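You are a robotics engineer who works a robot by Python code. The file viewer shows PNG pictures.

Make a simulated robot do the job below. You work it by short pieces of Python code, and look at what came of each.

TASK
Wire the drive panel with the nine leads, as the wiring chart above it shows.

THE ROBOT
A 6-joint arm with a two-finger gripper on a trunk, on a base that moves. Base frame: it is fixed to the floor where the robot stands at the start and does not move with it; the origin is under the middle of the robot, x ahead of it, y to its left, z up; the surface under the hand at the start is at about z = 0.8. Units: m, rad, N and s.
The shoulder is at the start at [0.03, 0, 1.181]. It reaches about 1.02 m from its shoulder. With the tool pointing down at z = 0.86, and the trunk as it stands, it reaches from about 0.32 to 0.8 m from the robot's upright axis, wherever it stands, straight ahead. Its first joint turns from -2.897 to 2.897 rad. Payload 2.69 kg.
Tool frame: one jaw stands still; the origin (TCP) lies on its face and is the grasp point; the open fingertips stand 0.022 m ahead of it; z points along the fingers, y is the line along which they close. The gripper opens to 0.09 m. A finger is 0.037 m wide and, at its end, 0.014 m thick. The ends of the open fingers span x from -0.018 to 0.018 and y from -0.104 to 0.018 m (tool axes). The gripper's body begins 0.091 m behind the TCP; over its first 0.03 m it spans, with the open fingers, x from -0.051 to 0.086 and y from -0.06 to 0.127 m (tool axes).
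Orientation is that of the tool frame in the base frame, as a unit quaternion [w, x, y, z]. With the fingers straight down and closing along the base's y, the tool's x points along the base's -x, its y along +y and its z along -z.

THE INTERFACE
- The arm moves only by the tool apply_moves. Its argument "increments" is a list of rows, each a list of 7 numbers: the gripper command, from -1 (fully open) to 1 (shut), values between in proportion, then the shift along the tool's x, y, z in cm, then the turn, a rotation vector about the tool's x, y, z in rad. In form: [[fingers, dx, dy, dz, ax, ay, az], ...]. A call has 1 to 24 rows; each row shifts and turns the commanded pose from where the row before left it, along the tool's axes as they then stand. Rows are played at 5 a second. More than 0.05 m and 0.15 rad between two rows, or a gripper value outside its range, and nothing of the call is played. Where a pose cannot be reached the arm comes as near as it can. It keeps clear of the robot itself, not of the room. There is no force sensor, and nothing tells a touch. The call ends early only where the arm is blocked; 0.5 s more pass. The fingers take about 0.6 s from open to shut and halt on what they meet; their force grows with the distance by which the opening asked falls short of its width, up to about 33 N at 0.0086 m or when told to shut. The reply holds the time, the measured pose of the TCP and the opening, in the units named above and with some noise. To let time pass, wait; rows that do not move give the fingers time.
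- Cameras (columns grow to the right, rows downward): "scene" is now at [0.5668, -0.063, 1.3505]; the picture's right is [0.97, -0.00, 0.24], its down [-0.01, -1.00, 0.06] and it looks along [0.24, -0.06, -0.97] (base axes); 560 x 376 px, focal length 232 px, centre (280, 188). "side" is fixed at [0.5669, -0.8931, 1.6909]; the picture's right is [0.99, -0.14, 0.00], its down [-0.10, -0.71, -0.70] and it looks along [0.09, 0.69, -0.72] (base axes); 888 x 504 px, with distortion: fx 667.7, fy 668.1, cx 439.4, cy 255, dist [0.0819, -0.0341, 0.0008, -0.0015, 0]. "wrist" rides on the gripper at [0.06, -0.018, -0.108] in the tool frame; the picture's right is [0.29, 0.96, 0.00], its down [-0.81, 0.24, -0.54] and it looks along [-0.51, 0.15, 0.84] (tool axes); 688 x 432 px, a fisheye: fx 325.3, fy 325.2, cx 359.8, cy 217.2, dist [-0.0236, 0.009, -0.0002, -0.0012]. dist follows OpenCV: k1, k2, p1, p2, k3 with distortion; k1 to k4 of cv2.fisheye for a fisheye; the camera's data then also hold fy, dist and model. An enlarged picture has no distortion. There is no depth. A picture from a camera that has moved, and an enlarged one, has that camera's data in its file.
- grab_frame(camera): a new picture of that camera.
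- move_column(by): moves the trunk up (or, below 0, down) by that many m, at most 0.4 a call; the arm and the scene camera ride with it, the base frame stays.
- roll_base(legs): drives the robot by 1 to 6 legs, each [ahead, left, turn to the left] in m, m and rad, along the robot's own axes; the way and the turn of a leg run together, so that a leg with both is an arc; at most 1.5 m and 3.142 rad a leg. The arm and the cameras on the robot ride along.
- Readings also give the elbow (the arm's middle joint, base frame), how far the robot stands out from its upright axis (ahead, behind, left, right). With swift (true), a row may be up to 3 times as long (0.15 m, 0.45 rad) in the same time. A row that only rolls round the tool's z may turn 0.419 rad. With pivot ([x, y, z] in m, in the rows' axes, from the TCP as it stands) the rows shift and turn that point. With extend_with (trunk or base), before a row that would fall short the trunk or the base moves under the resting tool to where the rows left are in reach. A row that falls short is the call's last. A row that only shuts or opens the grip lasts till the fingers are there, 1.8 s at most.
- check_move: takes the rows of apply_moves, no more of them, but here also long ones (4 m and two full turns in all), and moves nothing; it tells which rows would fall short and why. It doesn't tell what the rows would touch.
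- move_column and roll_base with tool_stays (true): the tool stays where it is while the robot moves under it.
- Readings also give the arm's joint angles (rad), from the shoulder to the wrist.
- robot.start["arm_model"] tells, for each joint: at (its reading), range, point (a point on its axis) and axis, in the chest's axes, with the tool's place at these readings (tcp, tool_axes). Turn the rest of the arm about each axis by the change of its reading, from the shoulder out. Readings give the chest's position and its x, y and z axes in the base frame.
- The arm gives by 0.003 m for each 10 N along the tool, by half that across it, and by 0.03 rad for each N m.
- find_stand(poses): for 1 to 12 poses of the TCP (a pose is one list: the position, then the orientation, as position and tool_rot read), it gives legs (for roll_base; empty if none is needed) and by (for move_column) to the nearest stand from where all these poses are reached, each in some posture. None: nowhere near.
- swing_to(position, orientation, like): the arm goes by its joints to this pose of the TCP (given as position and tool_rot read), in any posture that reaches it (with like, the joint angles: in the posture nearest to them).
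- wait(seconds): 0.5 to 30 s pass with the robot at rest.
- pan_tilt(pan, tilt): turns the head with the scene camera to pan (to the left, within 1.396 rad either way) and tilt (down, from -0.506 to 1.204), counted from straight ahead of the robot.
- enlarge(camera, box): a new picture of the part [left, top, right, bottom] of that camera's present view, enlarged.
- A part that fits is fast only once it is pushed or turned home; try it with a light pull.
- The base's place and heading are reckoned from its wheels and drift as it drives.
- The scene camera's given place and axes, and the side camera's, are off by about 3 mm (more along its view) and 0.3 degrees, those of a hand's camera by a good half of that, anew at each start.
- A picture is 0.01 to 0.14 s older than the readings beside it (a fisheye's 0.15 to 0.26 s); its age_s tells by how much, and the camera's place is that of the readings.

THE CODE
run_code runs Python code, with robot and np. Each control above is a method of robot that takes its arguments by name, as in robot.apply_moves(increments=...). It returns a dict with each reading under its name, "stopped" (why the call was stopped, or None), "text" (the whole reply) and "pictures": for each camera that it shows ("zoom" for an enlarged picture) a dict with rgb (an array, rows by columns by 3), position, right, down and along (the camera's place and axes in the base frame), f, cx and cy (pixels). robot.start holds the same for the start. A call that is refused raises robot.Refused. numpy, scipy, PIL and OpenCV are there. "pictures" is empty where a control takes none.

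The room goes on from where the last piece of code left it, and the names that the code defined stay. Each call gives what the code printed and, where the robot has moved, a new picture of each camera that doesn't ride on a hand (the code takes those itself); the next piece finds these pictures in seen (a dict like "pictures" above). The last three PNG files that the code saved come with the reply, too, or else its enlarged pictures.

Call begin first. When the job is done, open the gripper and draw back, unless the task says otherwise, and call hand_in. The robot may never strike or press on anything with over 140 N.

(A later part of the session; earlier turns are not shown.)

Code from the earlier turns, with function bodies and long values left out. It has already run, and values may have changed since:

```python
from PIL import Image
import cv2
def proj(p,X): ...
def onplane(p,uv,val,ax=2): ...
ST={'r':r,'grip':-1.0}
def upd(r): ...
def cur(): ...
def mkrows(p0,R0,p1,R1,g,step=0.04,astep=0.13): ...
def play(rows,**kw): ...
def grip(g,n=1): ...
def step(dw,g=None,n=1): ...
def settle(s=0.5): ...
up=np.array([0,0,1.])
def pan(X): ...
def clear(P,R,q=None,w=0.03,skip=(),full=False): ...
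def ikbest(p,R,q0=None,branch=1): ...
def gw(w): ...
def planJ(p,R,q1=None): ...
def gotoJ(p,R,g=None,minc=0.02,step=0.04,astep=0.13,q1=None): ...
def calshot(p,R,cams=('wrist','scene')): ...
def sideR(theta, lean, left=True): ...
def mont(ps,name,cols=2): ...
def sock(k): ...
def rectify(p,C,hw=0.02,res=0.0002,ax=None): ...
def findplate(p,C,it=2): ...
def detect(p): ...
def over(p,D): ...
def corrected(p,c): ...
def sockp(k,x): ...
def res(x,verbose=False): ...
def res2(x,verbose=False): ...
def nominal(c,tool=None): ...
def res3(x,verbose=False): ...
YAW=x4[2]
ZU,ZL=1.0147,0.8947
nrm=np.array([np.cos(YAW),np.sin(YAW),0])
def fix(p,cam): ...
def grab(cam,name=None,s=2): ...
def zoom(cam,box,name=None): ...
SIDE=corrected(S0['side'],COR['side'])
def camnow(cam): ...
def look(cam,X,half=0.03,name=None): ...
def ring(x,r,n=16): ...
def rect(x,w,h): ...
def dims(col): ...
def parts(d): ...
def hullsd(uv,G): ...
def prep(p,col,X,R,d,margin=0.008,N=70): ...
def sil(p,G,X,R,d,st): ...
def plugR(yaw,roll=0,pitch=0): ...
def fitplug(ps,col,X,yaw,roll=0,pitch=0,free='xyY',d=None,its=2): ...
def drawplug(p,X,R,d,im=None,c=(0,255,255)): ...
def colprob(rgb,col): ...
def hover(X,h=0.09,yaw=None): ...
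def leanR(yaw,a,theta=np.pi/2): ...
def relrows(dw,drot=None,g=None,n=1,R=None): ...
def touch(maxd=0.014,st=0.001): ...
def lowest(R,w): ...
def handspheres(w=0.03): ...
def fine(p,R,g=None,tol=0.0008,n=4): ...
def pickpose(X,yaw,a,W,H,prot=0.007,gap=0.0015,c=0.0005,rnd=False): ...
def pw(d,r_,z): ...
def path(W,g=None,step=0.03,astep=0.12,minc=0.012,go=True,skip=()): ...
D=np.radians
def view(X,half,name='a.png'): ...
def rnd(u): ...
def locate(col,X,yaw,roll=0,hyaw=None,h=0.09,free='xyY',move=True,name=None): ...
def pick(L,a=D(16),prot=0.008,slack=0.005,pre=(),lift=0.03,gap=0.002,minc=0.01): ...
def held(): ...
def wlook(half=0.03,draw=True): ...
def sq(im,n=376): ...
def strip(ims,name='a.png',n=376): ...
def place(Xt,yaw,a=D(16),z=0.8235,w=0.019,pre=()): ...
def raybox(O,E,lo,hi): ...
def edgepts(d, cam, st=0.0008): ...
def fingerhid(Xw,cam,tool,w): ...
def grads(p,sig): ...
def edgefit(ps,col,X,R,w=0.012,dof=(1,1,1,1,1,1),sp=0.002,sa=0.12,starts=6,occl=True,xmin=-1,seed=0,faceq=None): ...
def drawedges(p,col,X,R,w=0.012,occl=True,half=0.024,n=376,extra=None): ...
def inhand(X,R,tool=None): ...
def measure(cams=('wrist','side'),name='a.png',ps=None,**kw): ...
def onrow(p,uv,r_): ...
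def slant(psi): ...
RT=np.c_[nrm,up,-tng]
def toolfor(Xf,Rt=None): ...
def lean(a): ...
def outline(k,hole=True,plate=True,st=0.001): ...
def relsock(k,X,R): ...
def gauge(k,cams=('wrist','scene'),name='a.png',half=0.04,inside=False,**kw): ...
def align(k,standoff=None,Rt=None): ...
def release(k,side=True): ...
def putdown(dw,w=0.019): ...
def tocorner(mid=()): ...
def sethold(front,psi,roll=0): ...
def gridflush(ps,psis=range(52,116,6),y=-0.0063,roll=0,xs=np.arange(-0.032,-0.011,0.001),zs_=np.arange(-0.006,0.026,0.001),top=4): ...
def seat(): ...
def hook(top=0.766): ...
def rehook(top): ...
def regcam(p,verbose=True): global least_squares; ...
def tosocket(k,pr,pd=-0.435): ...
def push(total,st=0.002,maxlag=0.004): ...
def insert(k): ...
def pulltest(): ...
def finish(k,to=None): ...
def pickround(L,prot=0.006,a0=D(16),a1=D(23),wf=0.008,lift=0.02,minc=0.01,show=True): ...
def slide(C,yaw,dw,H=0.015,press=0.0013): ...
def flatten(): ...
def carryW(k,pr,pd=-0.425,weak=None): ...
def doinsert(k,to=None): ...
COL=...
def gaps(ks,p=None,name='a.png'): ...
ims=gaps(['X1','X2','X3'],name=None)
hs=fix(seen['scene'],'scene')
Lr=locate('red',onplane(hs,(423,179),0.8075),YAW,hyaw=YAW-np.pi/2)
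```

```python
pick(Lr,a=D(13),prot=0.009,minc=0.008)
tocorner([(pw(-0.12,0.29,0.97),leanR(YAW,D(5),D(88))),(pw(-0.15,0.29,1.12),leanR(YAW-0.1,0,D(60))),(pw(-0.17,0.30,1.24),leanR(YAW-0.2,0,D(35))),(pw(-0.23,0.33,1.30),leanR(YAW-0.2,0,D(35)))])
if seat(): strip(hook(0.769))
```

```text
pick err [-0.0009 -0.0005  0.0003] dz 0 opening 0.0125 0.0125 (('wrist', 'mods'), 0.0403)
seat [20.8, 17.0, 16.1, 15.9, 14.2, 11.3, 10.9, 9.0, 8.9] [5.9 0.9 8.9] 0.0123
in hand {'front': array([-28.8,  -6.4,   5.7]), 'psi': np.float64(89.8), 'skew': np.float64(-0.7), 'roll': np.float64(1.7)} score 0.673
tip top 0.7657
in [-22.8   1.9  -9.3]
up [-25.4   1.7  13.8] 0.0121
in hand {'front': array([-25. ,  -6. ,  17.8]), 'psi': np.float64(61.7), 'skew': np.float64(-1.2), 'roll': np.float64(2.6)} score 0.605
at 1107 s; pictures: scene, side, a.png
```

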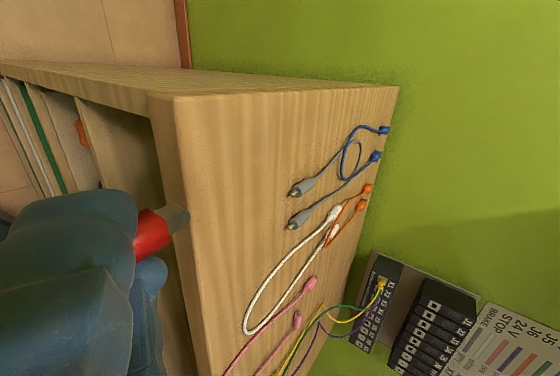

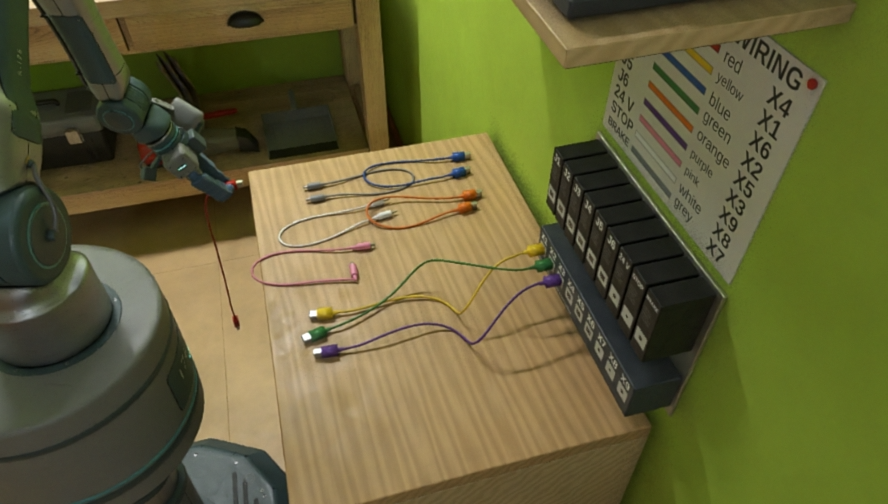

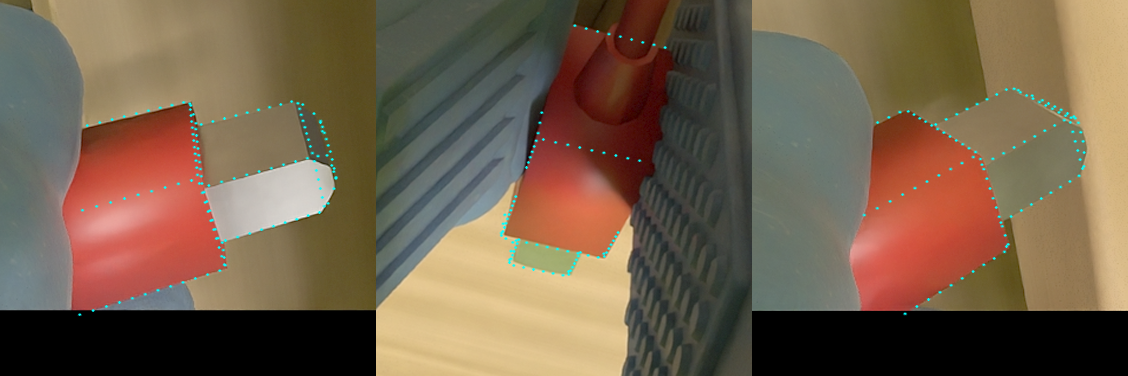

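```python
flatten();ST['weak']=False
tosocket('X4',0.01,-0.425);
```

```text
(array([ 0.5461,  1.2448,  0.    ,  1.3024,  1.5249,  1.6043, -0.9742]), (('fixed', 'table'), 0.0442), np.float64(0.46470620618475716))
reg wrist 190 [-0.2 -0.9 -0.7  2.1  0.   1.7] med 0.05
reg scene 238 [-0.8  0.5  0.1  0.4 -1.8 -0.3] med 0.03
hand {'front': array([-23.7,  -6.7,  18.7]), 'psi': np.float64(61.4), 'skew': np.float64(-0.9), 'roll': np.float64(1.4)} score 0.669
X4 {'tip': [-7.1, 0.7, -1.0], 'front': [-20.5, 0.6, -0.7], 'yaw': 0.8, 'pitch': -1.3, 'roll': 1.5}
at 1145 s; pictures: scene, side, a.png
```

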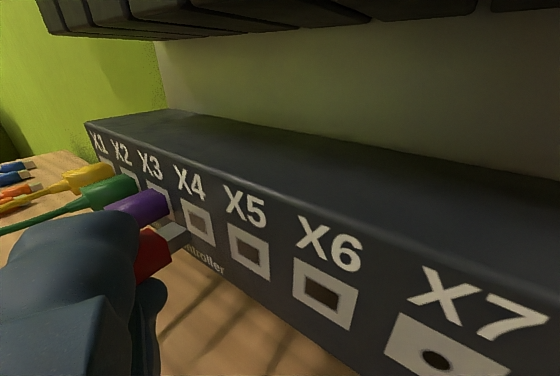

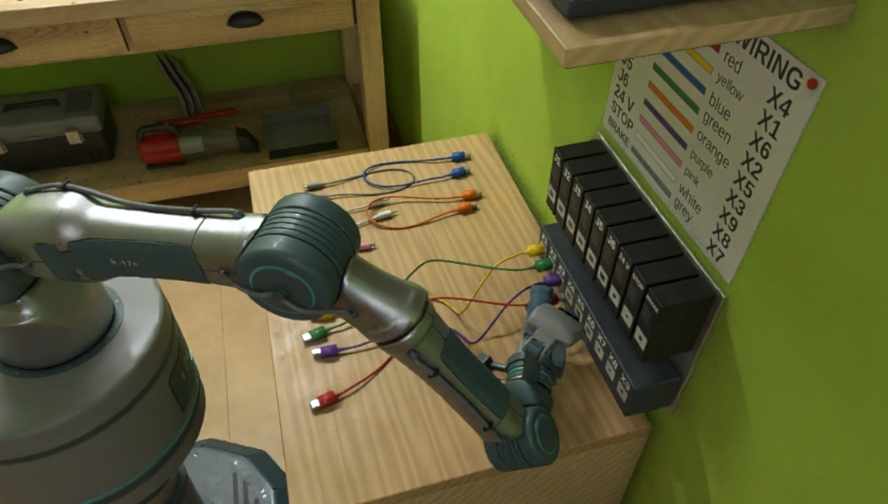

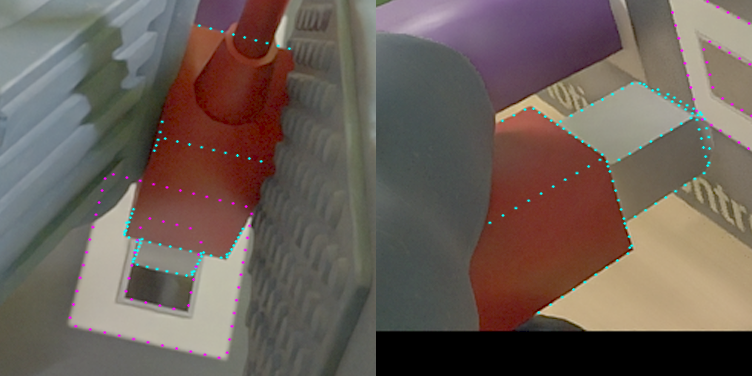

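```python
def doinsert(k,to=None):
    ims=insert(k);f=relsock(k,*ST['meas'])['front']
    if f[0]>-0.7: 
        if finish(k,to): strip(ims+gaps([k],name=None),n=300)
    else: print('NOT HOME')
doinsert('X4',pw(-0.2,0.25,1.02))
```

```text
-0.3>-0.8 1.3>1.6 3.0>2.1 4.7>4.1 6.4>5.1 8.0>5.7 | lat 1.6 z -0.6 open 0.0117
10.0>7.5 12.0>8.2 14.0>9.1 15.9>12.6 17.9>13.3 | lat -0.4 z -0.6 open 0.0117
reg wrist 160 [ 0.2 -1.2 -0.3  1.1  0.8  1.4] med 0.04
reg scene 125 [-0.7  0.4 -0.3 -0.8 -1.3 -0.3] med 0.03
hand {'front': array([-24.2,  -6.3,  19.7]), 'psi': np.float64(56.9), 'skew': np.float64(-1.0), 'roll': np.float64(1.5)} score 0.585
X4 {'tip': [14.1, 1.4, -0.2], 'front': [0.7, 0.3, -0.2], 'yaw': 4.6, 'pitch': 0.1, 'roll': 0.4}
16.2>13.3 14.5>13.3 12.8>13.3 11.1>13.1 | lat -0.1 z -0.6 open 0.0117
13.7>13.0 16.3>13.1 | lat -0.3 z -0.6 open 0.0117
13.6>13.1 | lat -0.2 z -0.6 open 0.0117
give 0.2
depth of shoulder (mm) {'X4': -0.1}
at 1176 s; pictures: scene, side, a.png
```

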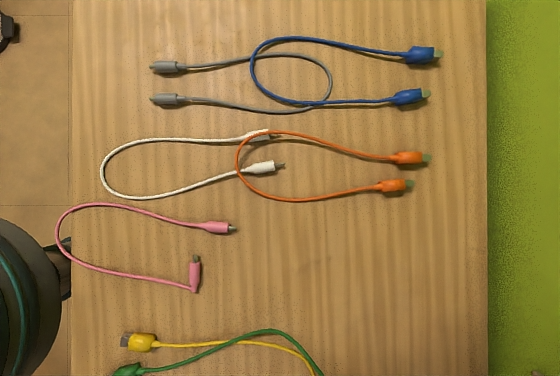

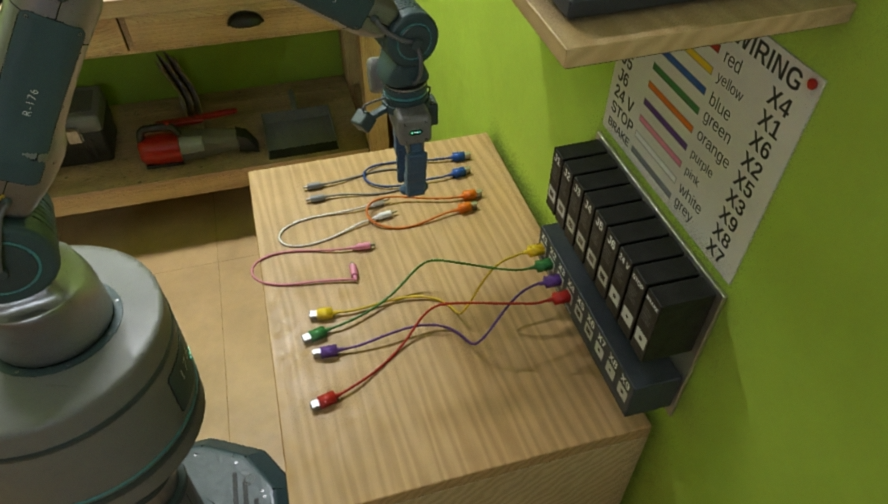

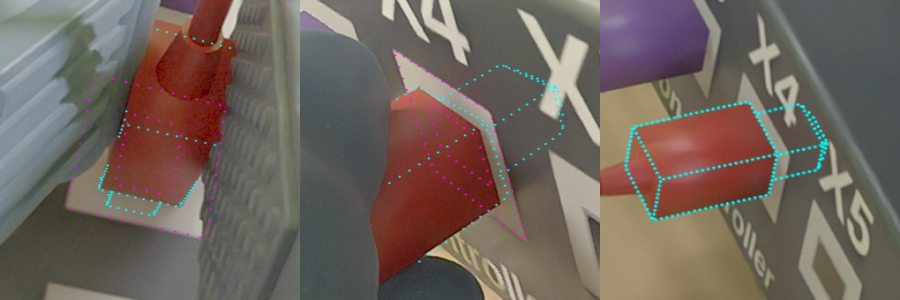

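```python
hs=fix(seen['scene'],'scene')
Lo=locate('orange',onplane(hs,(404,186),0.8075),YAW,hyaw=YAW-np.pi/2)
def footprint(L,prot=0.009,p=None,im=None):
    p=p or L['p'];im=L['im'].copy() if im is None else im;h=np.array([np.cos(L['yaw']),np.sin(L['yaw']),0]);l=np.cross(up,h);X=L['X'].copy();X[2]=0.806
    W_=0.015 if abs(np.sin(L['roll']))>0.7 else 0.013
    for a,b in((W_/2+0.005,W_/2+0.024),(-W_/2-0.002,-W_/2-0.025)):
        Q=[X-h*prot+l*a,X-h*prot+l*b,X-h*(prot+.037)+l*b,X-h*(prot+.037)+l*a];cv2.polylines(im,[proj(p,Q).astype(np.int32)],True,(255,0,255),1)
    return im
p=look('scene',Lo['X']-0.02*nrm,0.05)
strip([Lo['im'],footprint(Lo,p=p,im=p['rgb'].copy())])
```

```text
orange {'x': 0.7647, 'y': 0.0853, 'z': 0.8075, 'Y': 0.2564, 'r': 0.0, 'p': 0.0, 'rms': 0.1247} [-0.0507  0.371   0.8075]
at 1181 s; pictures: scene, side, a.png
```

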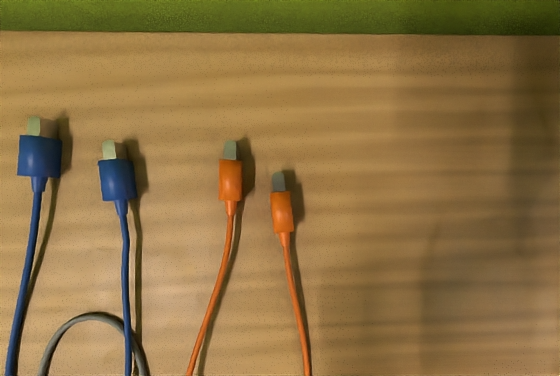

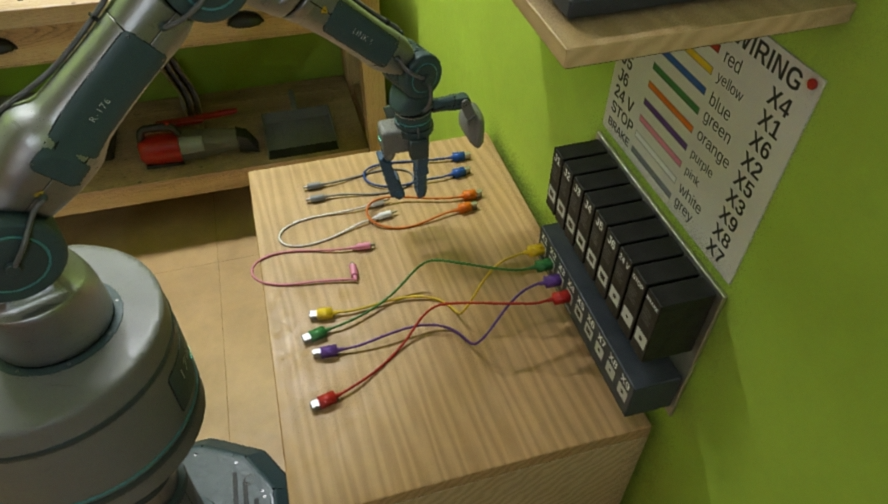

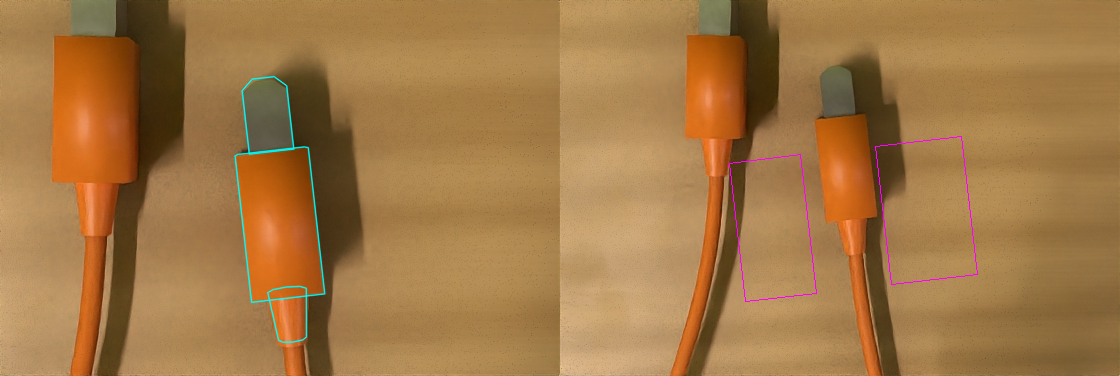

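```python
pick(Lo,a=D(15),prot=0.009)
tocorner([(pw(-0.12,0.37,0.97),leanR(YAW,D(5),D(88))),(pw(-0.14,0.38,1.12),leanR(YAW-0.1,0,D(60))),(pw(-0.15,0.39,1.24),leanR(YAW-0.1,0,D(30))),(pw(-0.21,0.40,1.30),leanR(YAW-0.1,0,D(30)))])
if seat(): strip(hook(0.7685))
```

```text
pick err [ 0.0001 -0.0008  0.0003] dz 0 opening 0.0123 0.0123 (('body', 'table'), 0.0939)
seat [18.3, 14.7, 15.6, 13.4, 13.1, 11.3, 11.8, 9.0, 8.9] [ 6.6 -0.1  8.9] 0.0125
in hand {'front': array([-27.2,  -5.2,   5. ]), 'psi': np.float64(90.0), 'skew': np.float64(-0.3), 'roll': np.float64(1.4)} score 0.696
tip top 0.7654
in [-25.1   0.9  -7.3]
up [-27.1   0.5  12.9] 0.012
in hand {'front': array([-23.7,  -7. ,  15.8]), 'psi': np.float64(66.0), 'skew': np.float64(-2.7), 'roll': np.float64(1.4)} score 0.585
at 1251 s; pictures: scene, side, a.png
```

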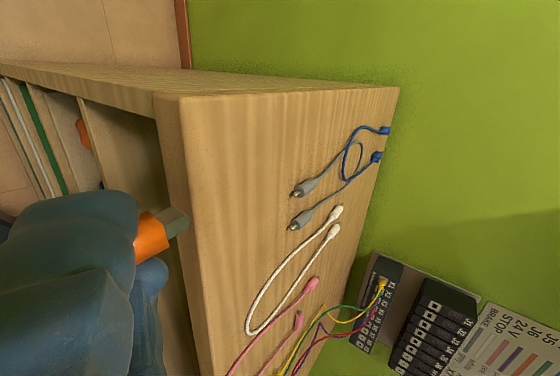

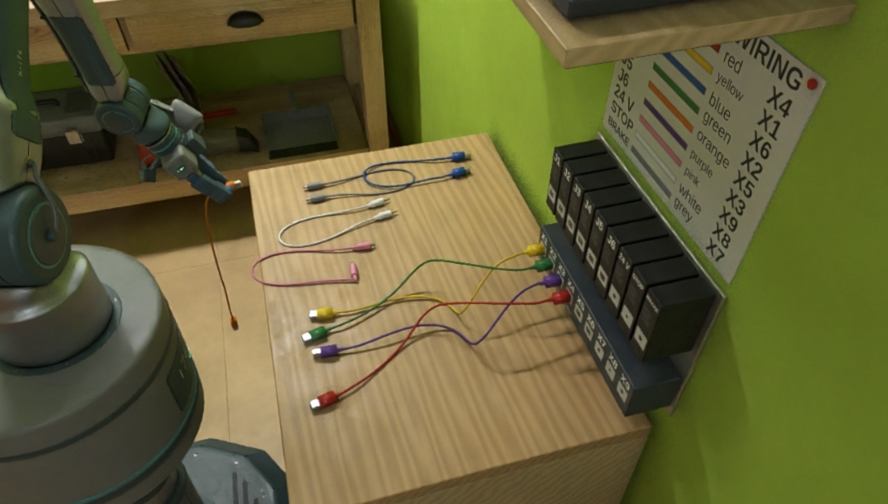

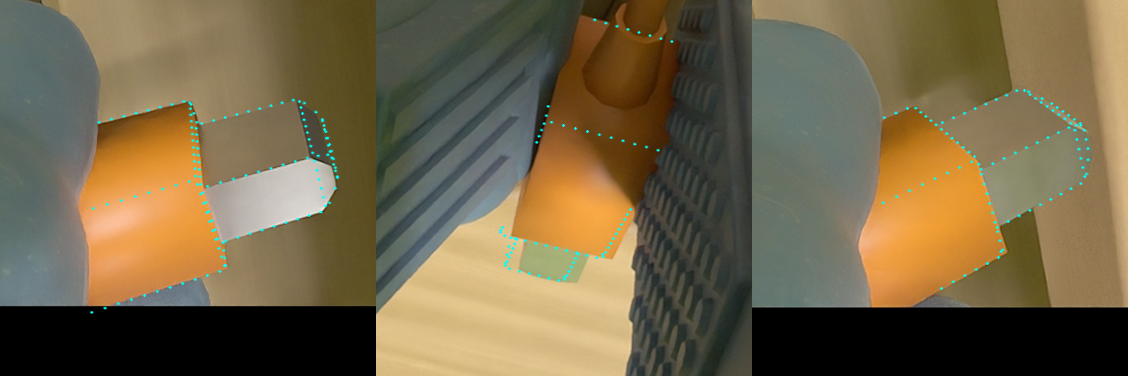

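```python
flatten();ST['weak']=False
tosocket('X5',-0.05,-0.425);
```

```text
(array([ 0.5885,  1.3233,  0.    ,  1.1017,  1.4403,  1.6866, -0.8588]), (('fixed', 'table'), 0.0426), np.float64(0.4575903085361448))
reg wrist 195 [-0.3  0.5 -0.9  1.5 -0.3  1.1] med 0.05
reg scene 225 [-0.7  0.5  0.1  0.4 -1.3 -0.3] med 0.04
hand {'front': array([-24.3,  -6.5,  15.4]), 'psi': np.float64(66.4), 'skew': np.float64(-0.4), 'roll': np.float64(1.0)} score 0.662
X5 {'tip': [-6.7, -0.3, -0.4], 'front': [-20.1, -0.3, -0.3], 'yaw': -0.0, 'pitch': -0.5, 'roll': 0.9}
at 1288 s; pictures: scene, side, a.png
```

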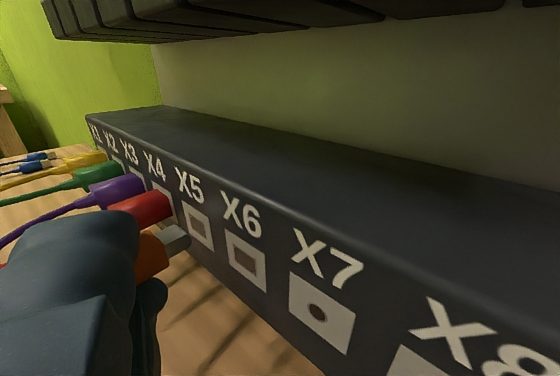

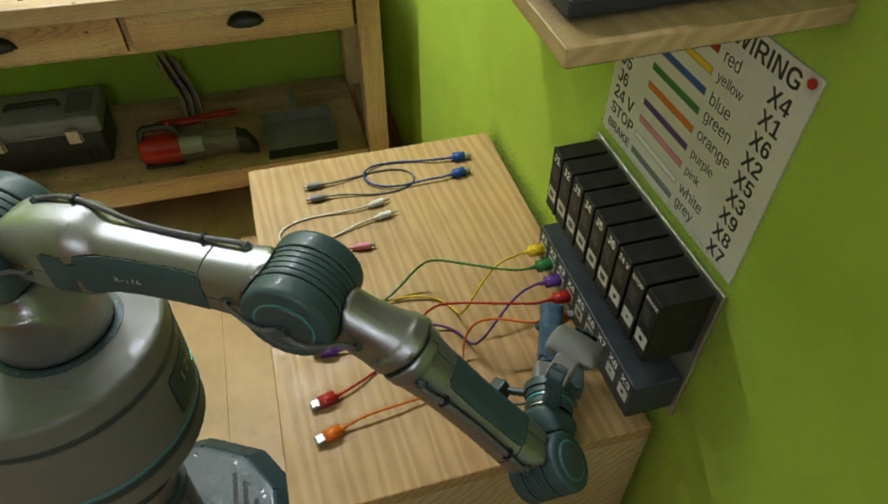

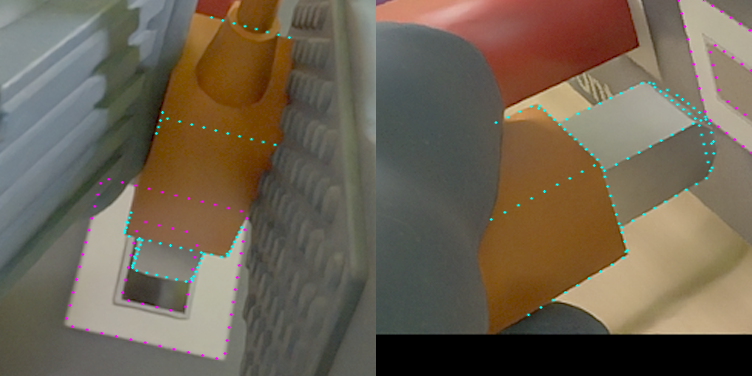

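```python
doinsert('X5',pw(-0.2,0.3,1.02))
Lb=locate('blue',onplane(SIDE,(464,157),0.8075),YAW-0.1,hyaw=YAW-0.6)
Image.fromarray(footprint(Lb)).save('b.png')
P,R=pickpose(Lb['X'],Lb['yaw'],D(16),.013,.015,0.009);print(ikbest(P,R))
```

```text
-0.3>0.4 1.3>1.4 3.0>3.2 4.7>5.3 6.4>5.7 8.0>6.9 | lat -0.4 z 0.6 open 0.0114
10.0>8.2 12.0>9.9 14.0>11.9 15.9>13.0 17.9>13.1 | lat -1.6 z 1.1 open 0.0114
reg wrist 186 [-0.5 -0.2 -0.4  2.5  0.   1.9] med 0.05
reg scene 92 [-0.5  0.3 -0.2 -1.  -1.5 -0.9] med 0.03
hand {'front': array([-24. ,  -7.4,  16.8]), 'psi': np.float64(66.0), 'skew': np.float64(-0.3), 'roll': np.float64(-0.6)} score 0.641
X5 {'tip': [13.3, 0.1, 0.1], 'front': [-0.1, -0.0, 0.2], 'yaw': 0.6, 'pitch': -0.2, 'roll': -1.9}
16.2>13.1 14.4>13.1 12.7>13.1 10.9>13.1 | lat -1.3 z 1.0 open 0.0114
13.5>13.1 16.1>13.1 | lat -1.5 z 1.1 open 0.0114
13.4>13.1 | lat -1.4 z 1.0 open 0.0114
give 0.1
depth of shoulder (mm) {'X5': -0.0}
blue {'x': 0.7774, 'y': 0.2474, 'z': 0.8075, 'Y': 0.074, 'r': 0.0, 'p': 0.0, 'rms': 0.1863} [-0.0156  0.5297  0.8075]
[-0.4309  1.321   0.      0.6666  0.2882  1.036   0.3579]
at 1320 s; pictures: scene, side, a.png, b.png
```

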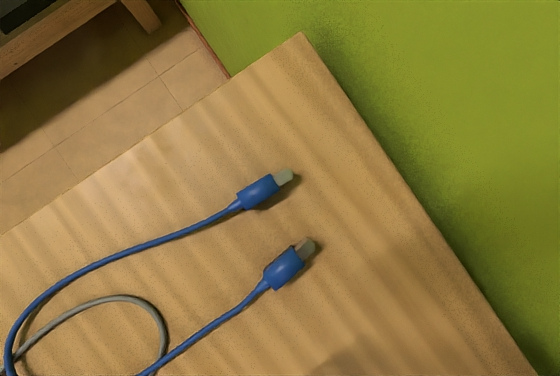

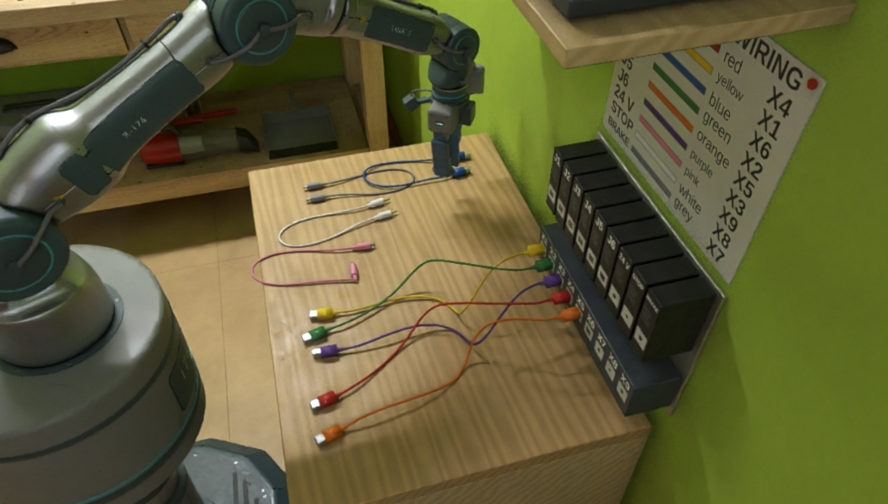

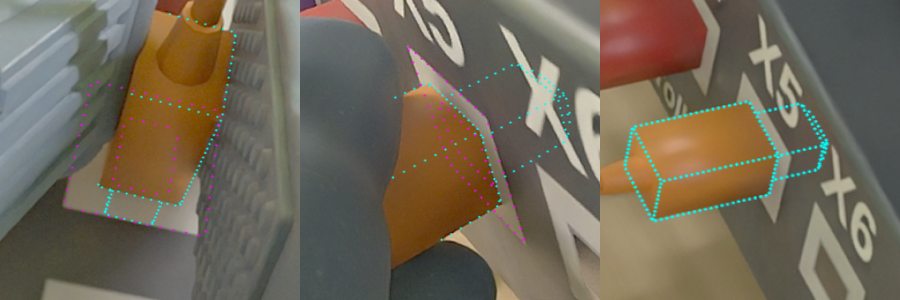

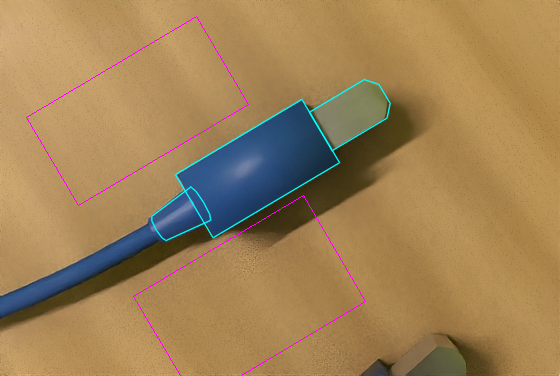

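```python
pick(Lb,a=D(16),prot=0.009)
tocorner([(pw(-0.10,0.51,0.97),leanR(YAW,D(5),D(85))),(pw(-0.12,0.50,1.12),leanR(YAW,0,D(55))),(pw(-0.13,0.49,1.24),leanR(YAW,0,D(25))),(pw(-0.20,0.49,1.30),leanR(YAW,0,D(25)))])
if seat(): strip(hook(0.7685))
```

```text
pick err [-0.0005 -0.0001 -0.0003] dz 0 opening 0.0124 0.0124 (('body', 'table'), 0.0924)
seat [20.9, 18.7, 17.3, 16.6, 14.8, 13.5, 11.8, 10.8, 9.1, 8.9] [9.3 1.4 8.9] 0.0123
in hand {'front': array([-28.3,  -5.1,   5.5]), 'psi': np.float64(89.9), 'skew': np.float64(-0.5), 'roll': np.float64(1.3)} score 0.69
tip top 0.766
in [-23.6   0.2  -7.7]
up [-23.6  -0.1  11.6] 0.0121
in hand {'front': array([-25.1,  -6.8,  14.1]), 'psi': np.float64(65.0), 'skew': np.float64(-1.8), 'roll': np.float64(2.3)} score 0.557
at 1395 s; pictures: scene, side, a.png
```

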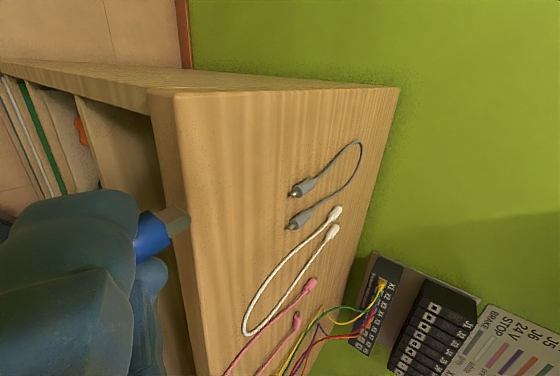

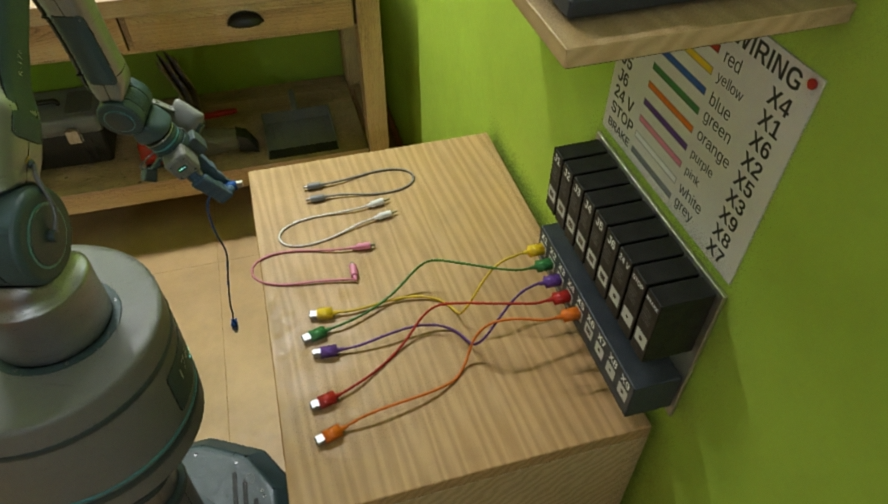

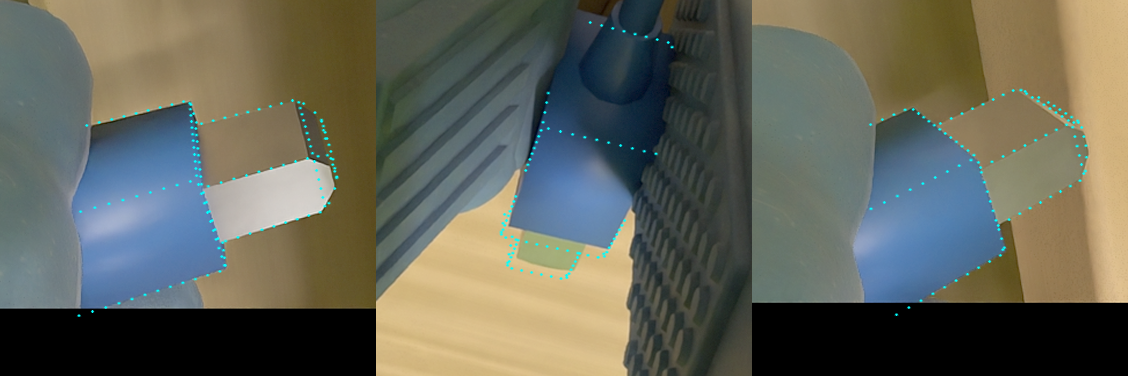

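```python
flatten();ST['weak']=False
tosocket('X6',-0.105,-0.42);
```

```text
(array([ 0.6321,  1.3604,  0.    ,  1.0095,  1.4273,  1.7122, -0.8064]), (('fixed', 'table'), 0.0413), np.float64(0.45339804093631914))
reg wrist 191 [-0.1 -0.2 -0.5  0.4  0.5  1.9] med 0.05
reg scene 246 [-0.8  0.6  0.1  0.4 -1.5 -0.3] med 0.03
hand {'front': array([-25.2,  -6.1,  16.5]), 'psi': np.float64(65.6), 'skew': np.float64(-0.5), 'roll': np.float64(0.5)} score 0.648
X6 {'tip': [-7.7, 2.6, -0.2], 'front': [-21.1, 2.7, -0.1], 'yaw': -0.4, 'pitch': -0.4, 'roll': 0.3}
at 1434 s; pictures: scene, side, a.png
```

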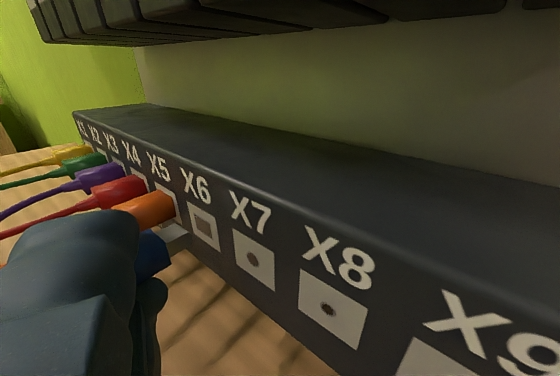

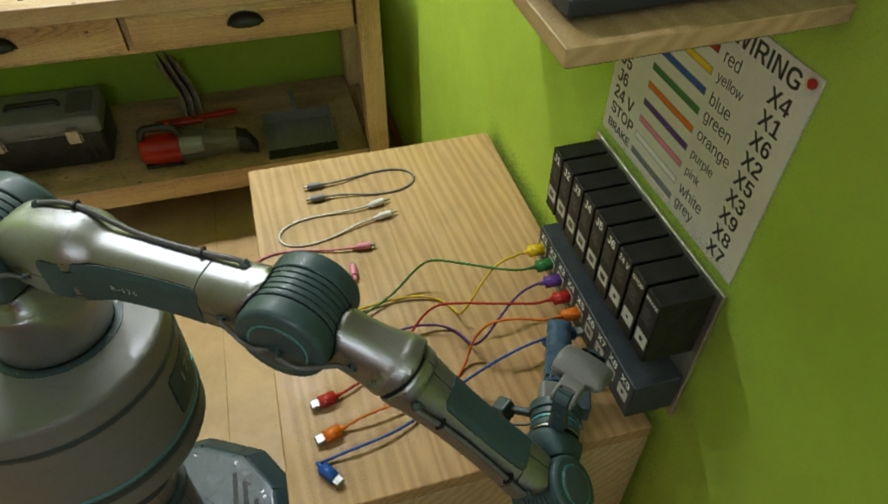

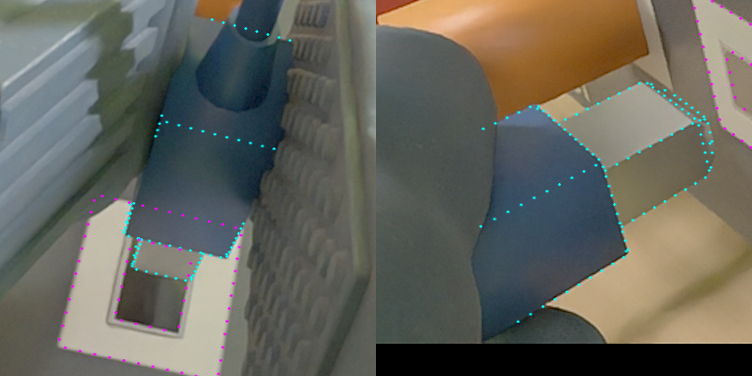

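```python
doinsert('X6',pw(-0.3,-0.08,1.02))
```

```text
-0.3>0.9 1.3>1.5 3.0>3.3 4.7>4.8 6.4>7.1 8.0>9.2 | lat -0.4 z 1.2 open 0.0114
10.0>8.9 12.0>10.4 14.0>13.9 15.9>13.8 17.9>14.0 | lat -0.5 z 0.7 open 0.0114
reg wrist 181 [ 0.2  0.4 -0.1 -0.4  1.2  1.5] med 0.04
reg scene 105 [-0.5  0.3 -0.2 -0.9 -1.5 -0.7] med 0.03
hand {'front': array([-26.2,  -6.8,  17.3]), 'psi': np.float64(66.7), 'skew': np.float64(-1.7), 'roll': np.float64(1.9)} score 0.564
X6 {'tip': [15.1, -0.0, -0.5], 'front': [1.7, 0.1, -0.2], 'yaw': -0.6, 'pitch': -1.5, 'roll': 1.7}
16.4>14.0 14.8>14.0 13.3>13.9 11.8>13.9 | lat -0.2 z 0.7 open 0.0114
14.4>13.9 17.0>14.0 | lat -0.4 z 0.8 open 0.0114
14.3>13.9 | lat -0.3 z 0.7 open 0.0114
give 0.1
depth of shoulder (mm) {'X6': -0.0}
at 1465 s; pictures: scene, side, a.png
```

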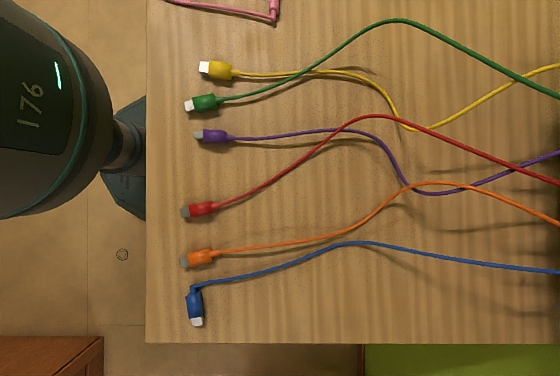

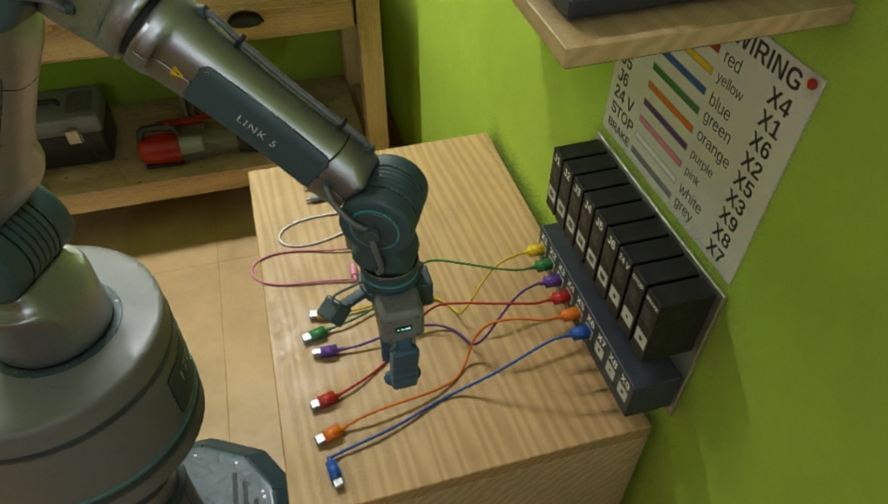

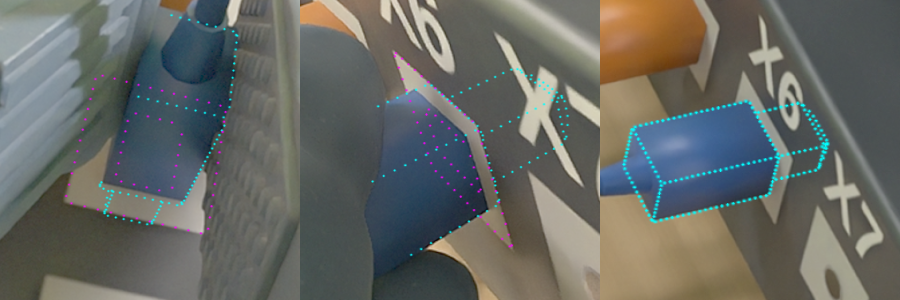

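```python
hs=fix(seen['scene'],'scene')
FREE={c:onplane(hs,uv,0.8065) for c,uv in dict(yellow=(211,68),green=(194,104),purple=(204,136),red=(191,211),orange=(190,260),blue=(196,317)).items()}
Lr=locate('red',FREE['red'],YAW+np.pi+0.2,roll=np.pi/2)
p=look('scene',FREE['purple'],0.075)
strip([footprint(Lr),p['rgb']])
for a in (12,17):
    P,R=pickpose(Lr['X'],Lr['yaw'],D(a),.015,.013,0.009);print(ikbest(P,R))
```

```text
red {'x': 0.462, 'y': -0.325, 'z': 0.8065, 'Y': 3.499, 'r': 1.5708, 'p': 0.0, 'rms': 0.113} [-0.4075  0.0068  0.8065]
[ 0.2745  0.6041  0.      2.3654 -1.2064  0.1974 -2.4491]
[ 0.2234  0.6132  0.      2.3901 -1.5445  0.2675 -2.0627]
at 1467 s; pictures: scene, side, a.png
```

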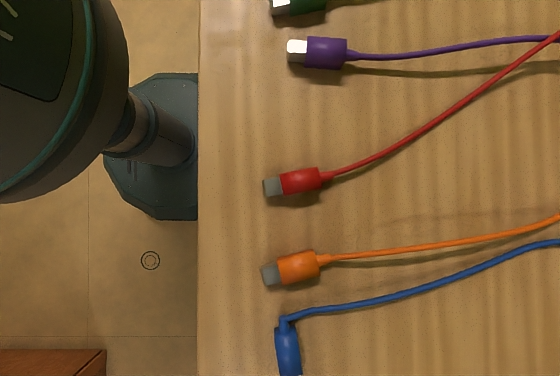

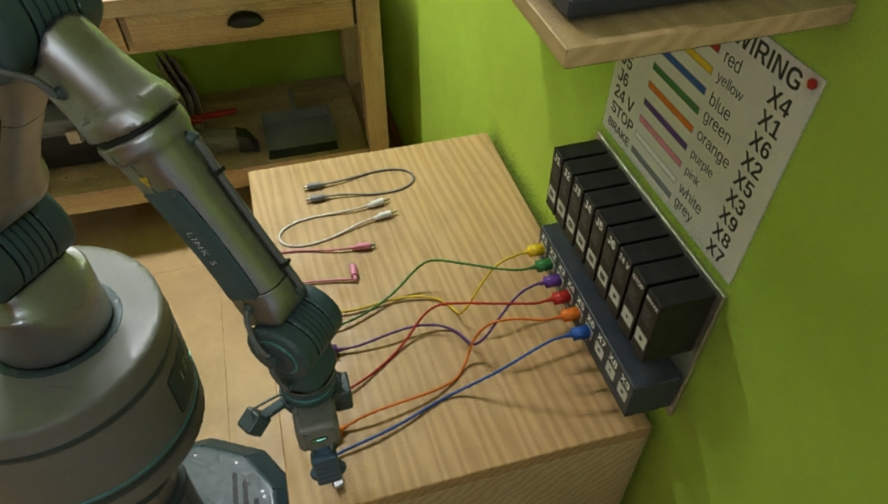

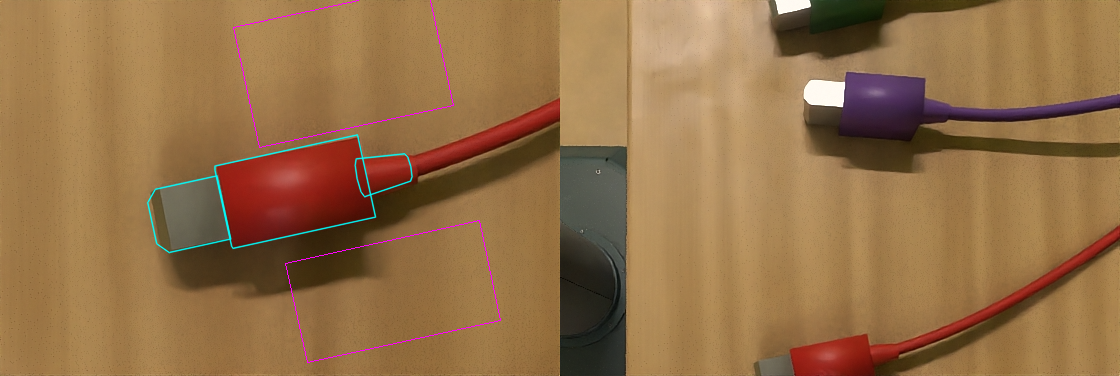

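```python
def column(z):
    dz=z-ST['r']['chest position'][2]
    if abs(dz)>0.01: upd(robot.move_column(by=float(dz),tool_stays=True));settle()
def pickflat(L,prot=0.009,a0=D(11),a1=D(16),lift=0.02,minc=0.01):
    W_,H_=0.015,0.013
    P,R=pickpose(L['X'],L['yaw'],a0,W_,H_,prot,0.0018,0.0003);P1,R1=pickpose(L['X'],L['yaw'],a1,W_,H_,prot,0.0002,0.0)
    gotoJ(P-R[:,2]*0.02+[0,0,0.05],R,gw(W_+0.0055),minc=minc);fine(P-R[:,2]*0.016,R,n=4,tol=0.0006)
    step(R[:,2]*0.016,n=2);settle();e=cur()[0]-P
    if e[2]>0.003: step(-R[:,2]*0.03,n=2);raise Exception(f'blocked {e}')
    grip(gw(W_+0.002),2)
    play(mkrows(P+e*0.6,R,P1,R1,ST['grip'],0.003,0.03));settle();e1=cur()[0]-P1
    ST['hold']=dict(col=L['col'],X=R1.T@(L['X']-P1),R=R1.T@plugR(L['yaw'],L['roll']))
    r=grip(gw(W_-0.003),2);o1=r['opening'];grip(1,2);o2=ST['r']['opening']
    step([0,0,lift],n=2);settle(1);print('err',e,e1,'opening',o1,o2,ST['r']['opening'])
    return [wlook(0.025)[1]]
step([0,0,0.05],n=2);column(0.98);print(ST['r']['chest position'])
P,R=pickpose(Lr['X'],Lr['yaw'],D(16),.015,.013,0.009);print(ikbest(P,R))
strip(pickflat(Lr));print(ST['r']['joint angles'])
```

```text
[0.0841, -0.229, 0.9783]
None
err [-0.0019 -0.0001 -0.0005] [-0.0014 -0.0025  0.0002] opening 0.0143 0.0134 0.0134
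[0.284, 0.211, 0.0, 2.351, -0.375, 0.508, 2.953]
at 1488 s; pictures: scene, side, a.png
```

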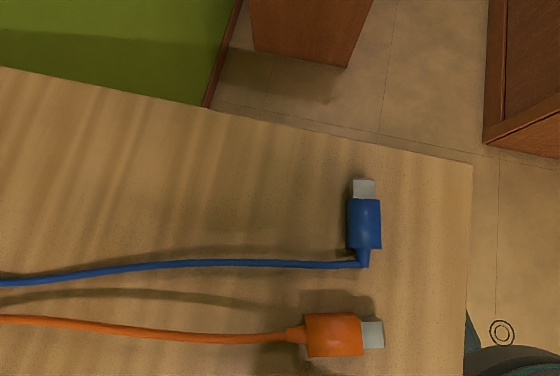

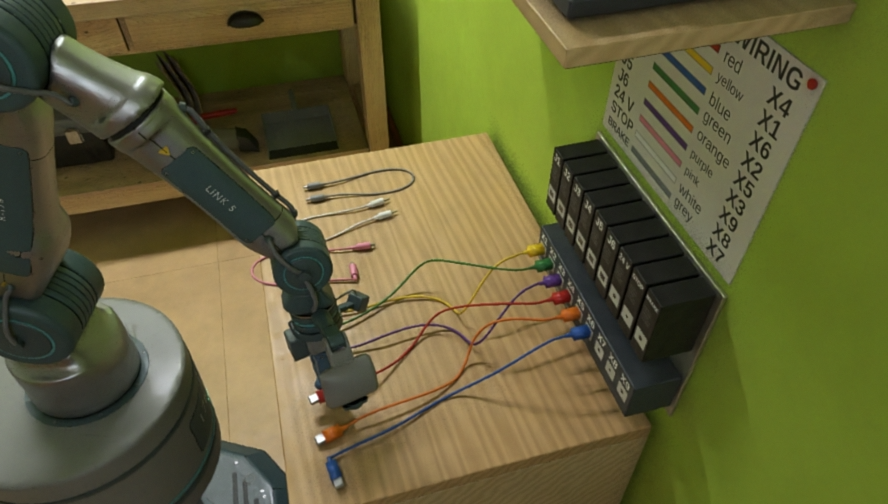

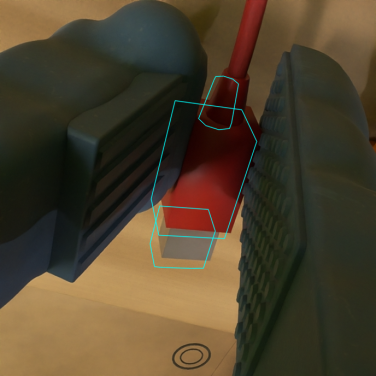

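```python
def turnround(r_,ccw,y0):
    y1=YAW+2*np.pi if ccw else YAW;P=pan(cur()[0])[0]
    W=[(pw(P[0]+0.05,P[1],0.90),leanR(y0+(y1-y0)*0.1,D(12))),(pw(-0.29,P[1]*0.7+r_*0.3,0.98),leanR(y0+(y1-y0)*0.5,D(6))),(pw(-0.23,P[1]*0.3+r_*0.7,1.02),leanR(y1,D(10)))]
    print(path(W,go=False));path(W,step=0.015,astep=0.1);column(1.10);upd(robot.pan_tilt(pan=-0.45,tilt=0.55));settle(1)
turnround(0.144,True,Lr['yaw'])
ST['hold']['X']+=[0.002,0.001,0]
print(inhand(*held()));measure(('wrist','scene'),sp=0.002,sa=0.15,starts=8);print(ST['r']['opening'])
```

```text
(array([ 0.1784,  0.3002,  0.    ,  1.6456,  0.1821,  1.2338, -0.2475]), (('fixed', 'table'), 0.0402), np.float64(0.5595541492076923))
{'front': array([-25. ,  -8.2,  12.6]), 'psi': np.float64(90.0), 'skew': np.float64(0.0), 'roll': np.float64(-74.0)}
in hand {'front': array([-26.2,  -8.7,  12.9]), 'psi': np.float64(87.9), 'skew': np.float64(-3.3), 'roll': np.float64(-74.9)} score 0.618 t 2.8
0.0134
at 1500 s; pictures: scene, side, a.png
```

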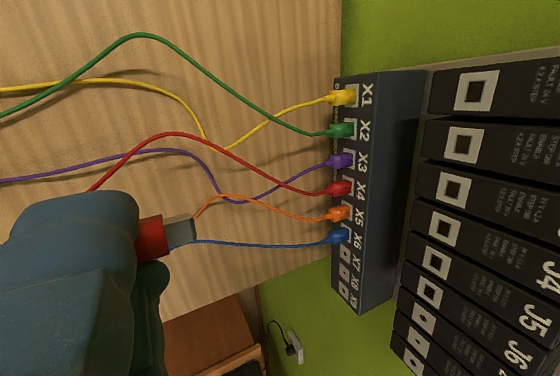

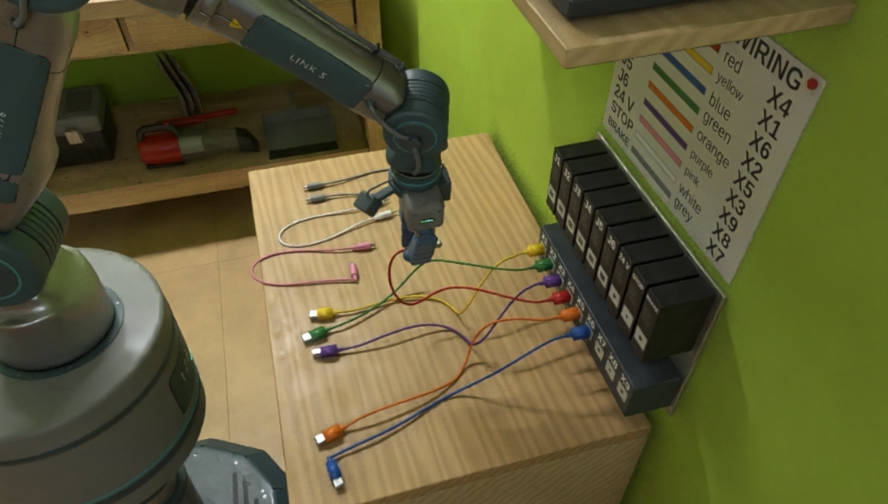

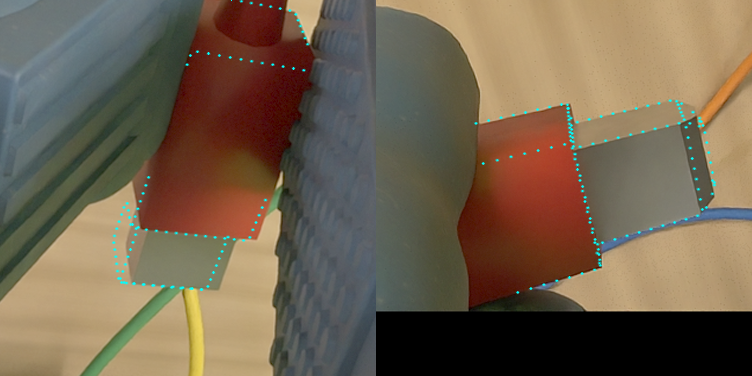

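```python
RU=plugR(YAW,np.pi/2)
def level(front=None,a=15):
    h=ST['hold'];R=leanR(YAW,D(a));h['R']=R.T@RU
    if front is not None: h['X']=np.array(front,float)
def toupper(k,cams=('wrist','scene')):
    r_=pan(sock(k))[0,1];P,R=toolfor(sock(k),RU);q=ikbest(P,R);print(q,clear(P,R,q,0.016,full=True))
    path([toolfor(pw(-0.10,r_,ZU+0.01),RU),toolfor(sock(k)-nrm*0.04,RU)],step=0.012);settle(1)
    P,R=toolfor(sock(k)-nrm*0.021,RU);path([(P,R)],step=0.008,minc=0.001);settle();fine(P,R,n=3)
    return gauge(k,cams,starts=6,sp=0.0015,sa=0.06)
level([-0.026,-0.008,0.013])
toupper('J1');
```

```text
[ 0.0915  0.9135  0.      0.9115  0.2676  1.3502 -0.1603] [(('body', 'mods'), 0.0027), (('tip', 'mods'), 0.0075), (('fixed', 'mods'), 0.008), (('mov', 'mods'), 0.008), (('heel', 'mods'), 0.011), (('dark', 'mods'), 0.0131)]
reg wrist 86 [-0.1 -0.3 -0.3  1.7 -1.8  0.6] med 0.02
reg scene 7 [-0.1  0.1 -0.  -0.1 -0.1 -0.1] med 0.01
hand {'front': array([-25.9,  -9.2,  13.8]), 'psi': np.float64(87.2), 'skew': np.float64(-3.1), 'roll': np.float64(-74.8)} score 0.616
J1 {'tip': [-8.2, -1.3, -1.8], 'front': [-21.5, -0.7, -1.0], 'yaw': -2.4, 'pitch': -3.4, 'roll': 0.1}
at 1508 s; pictures: scene, side, a.png
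```

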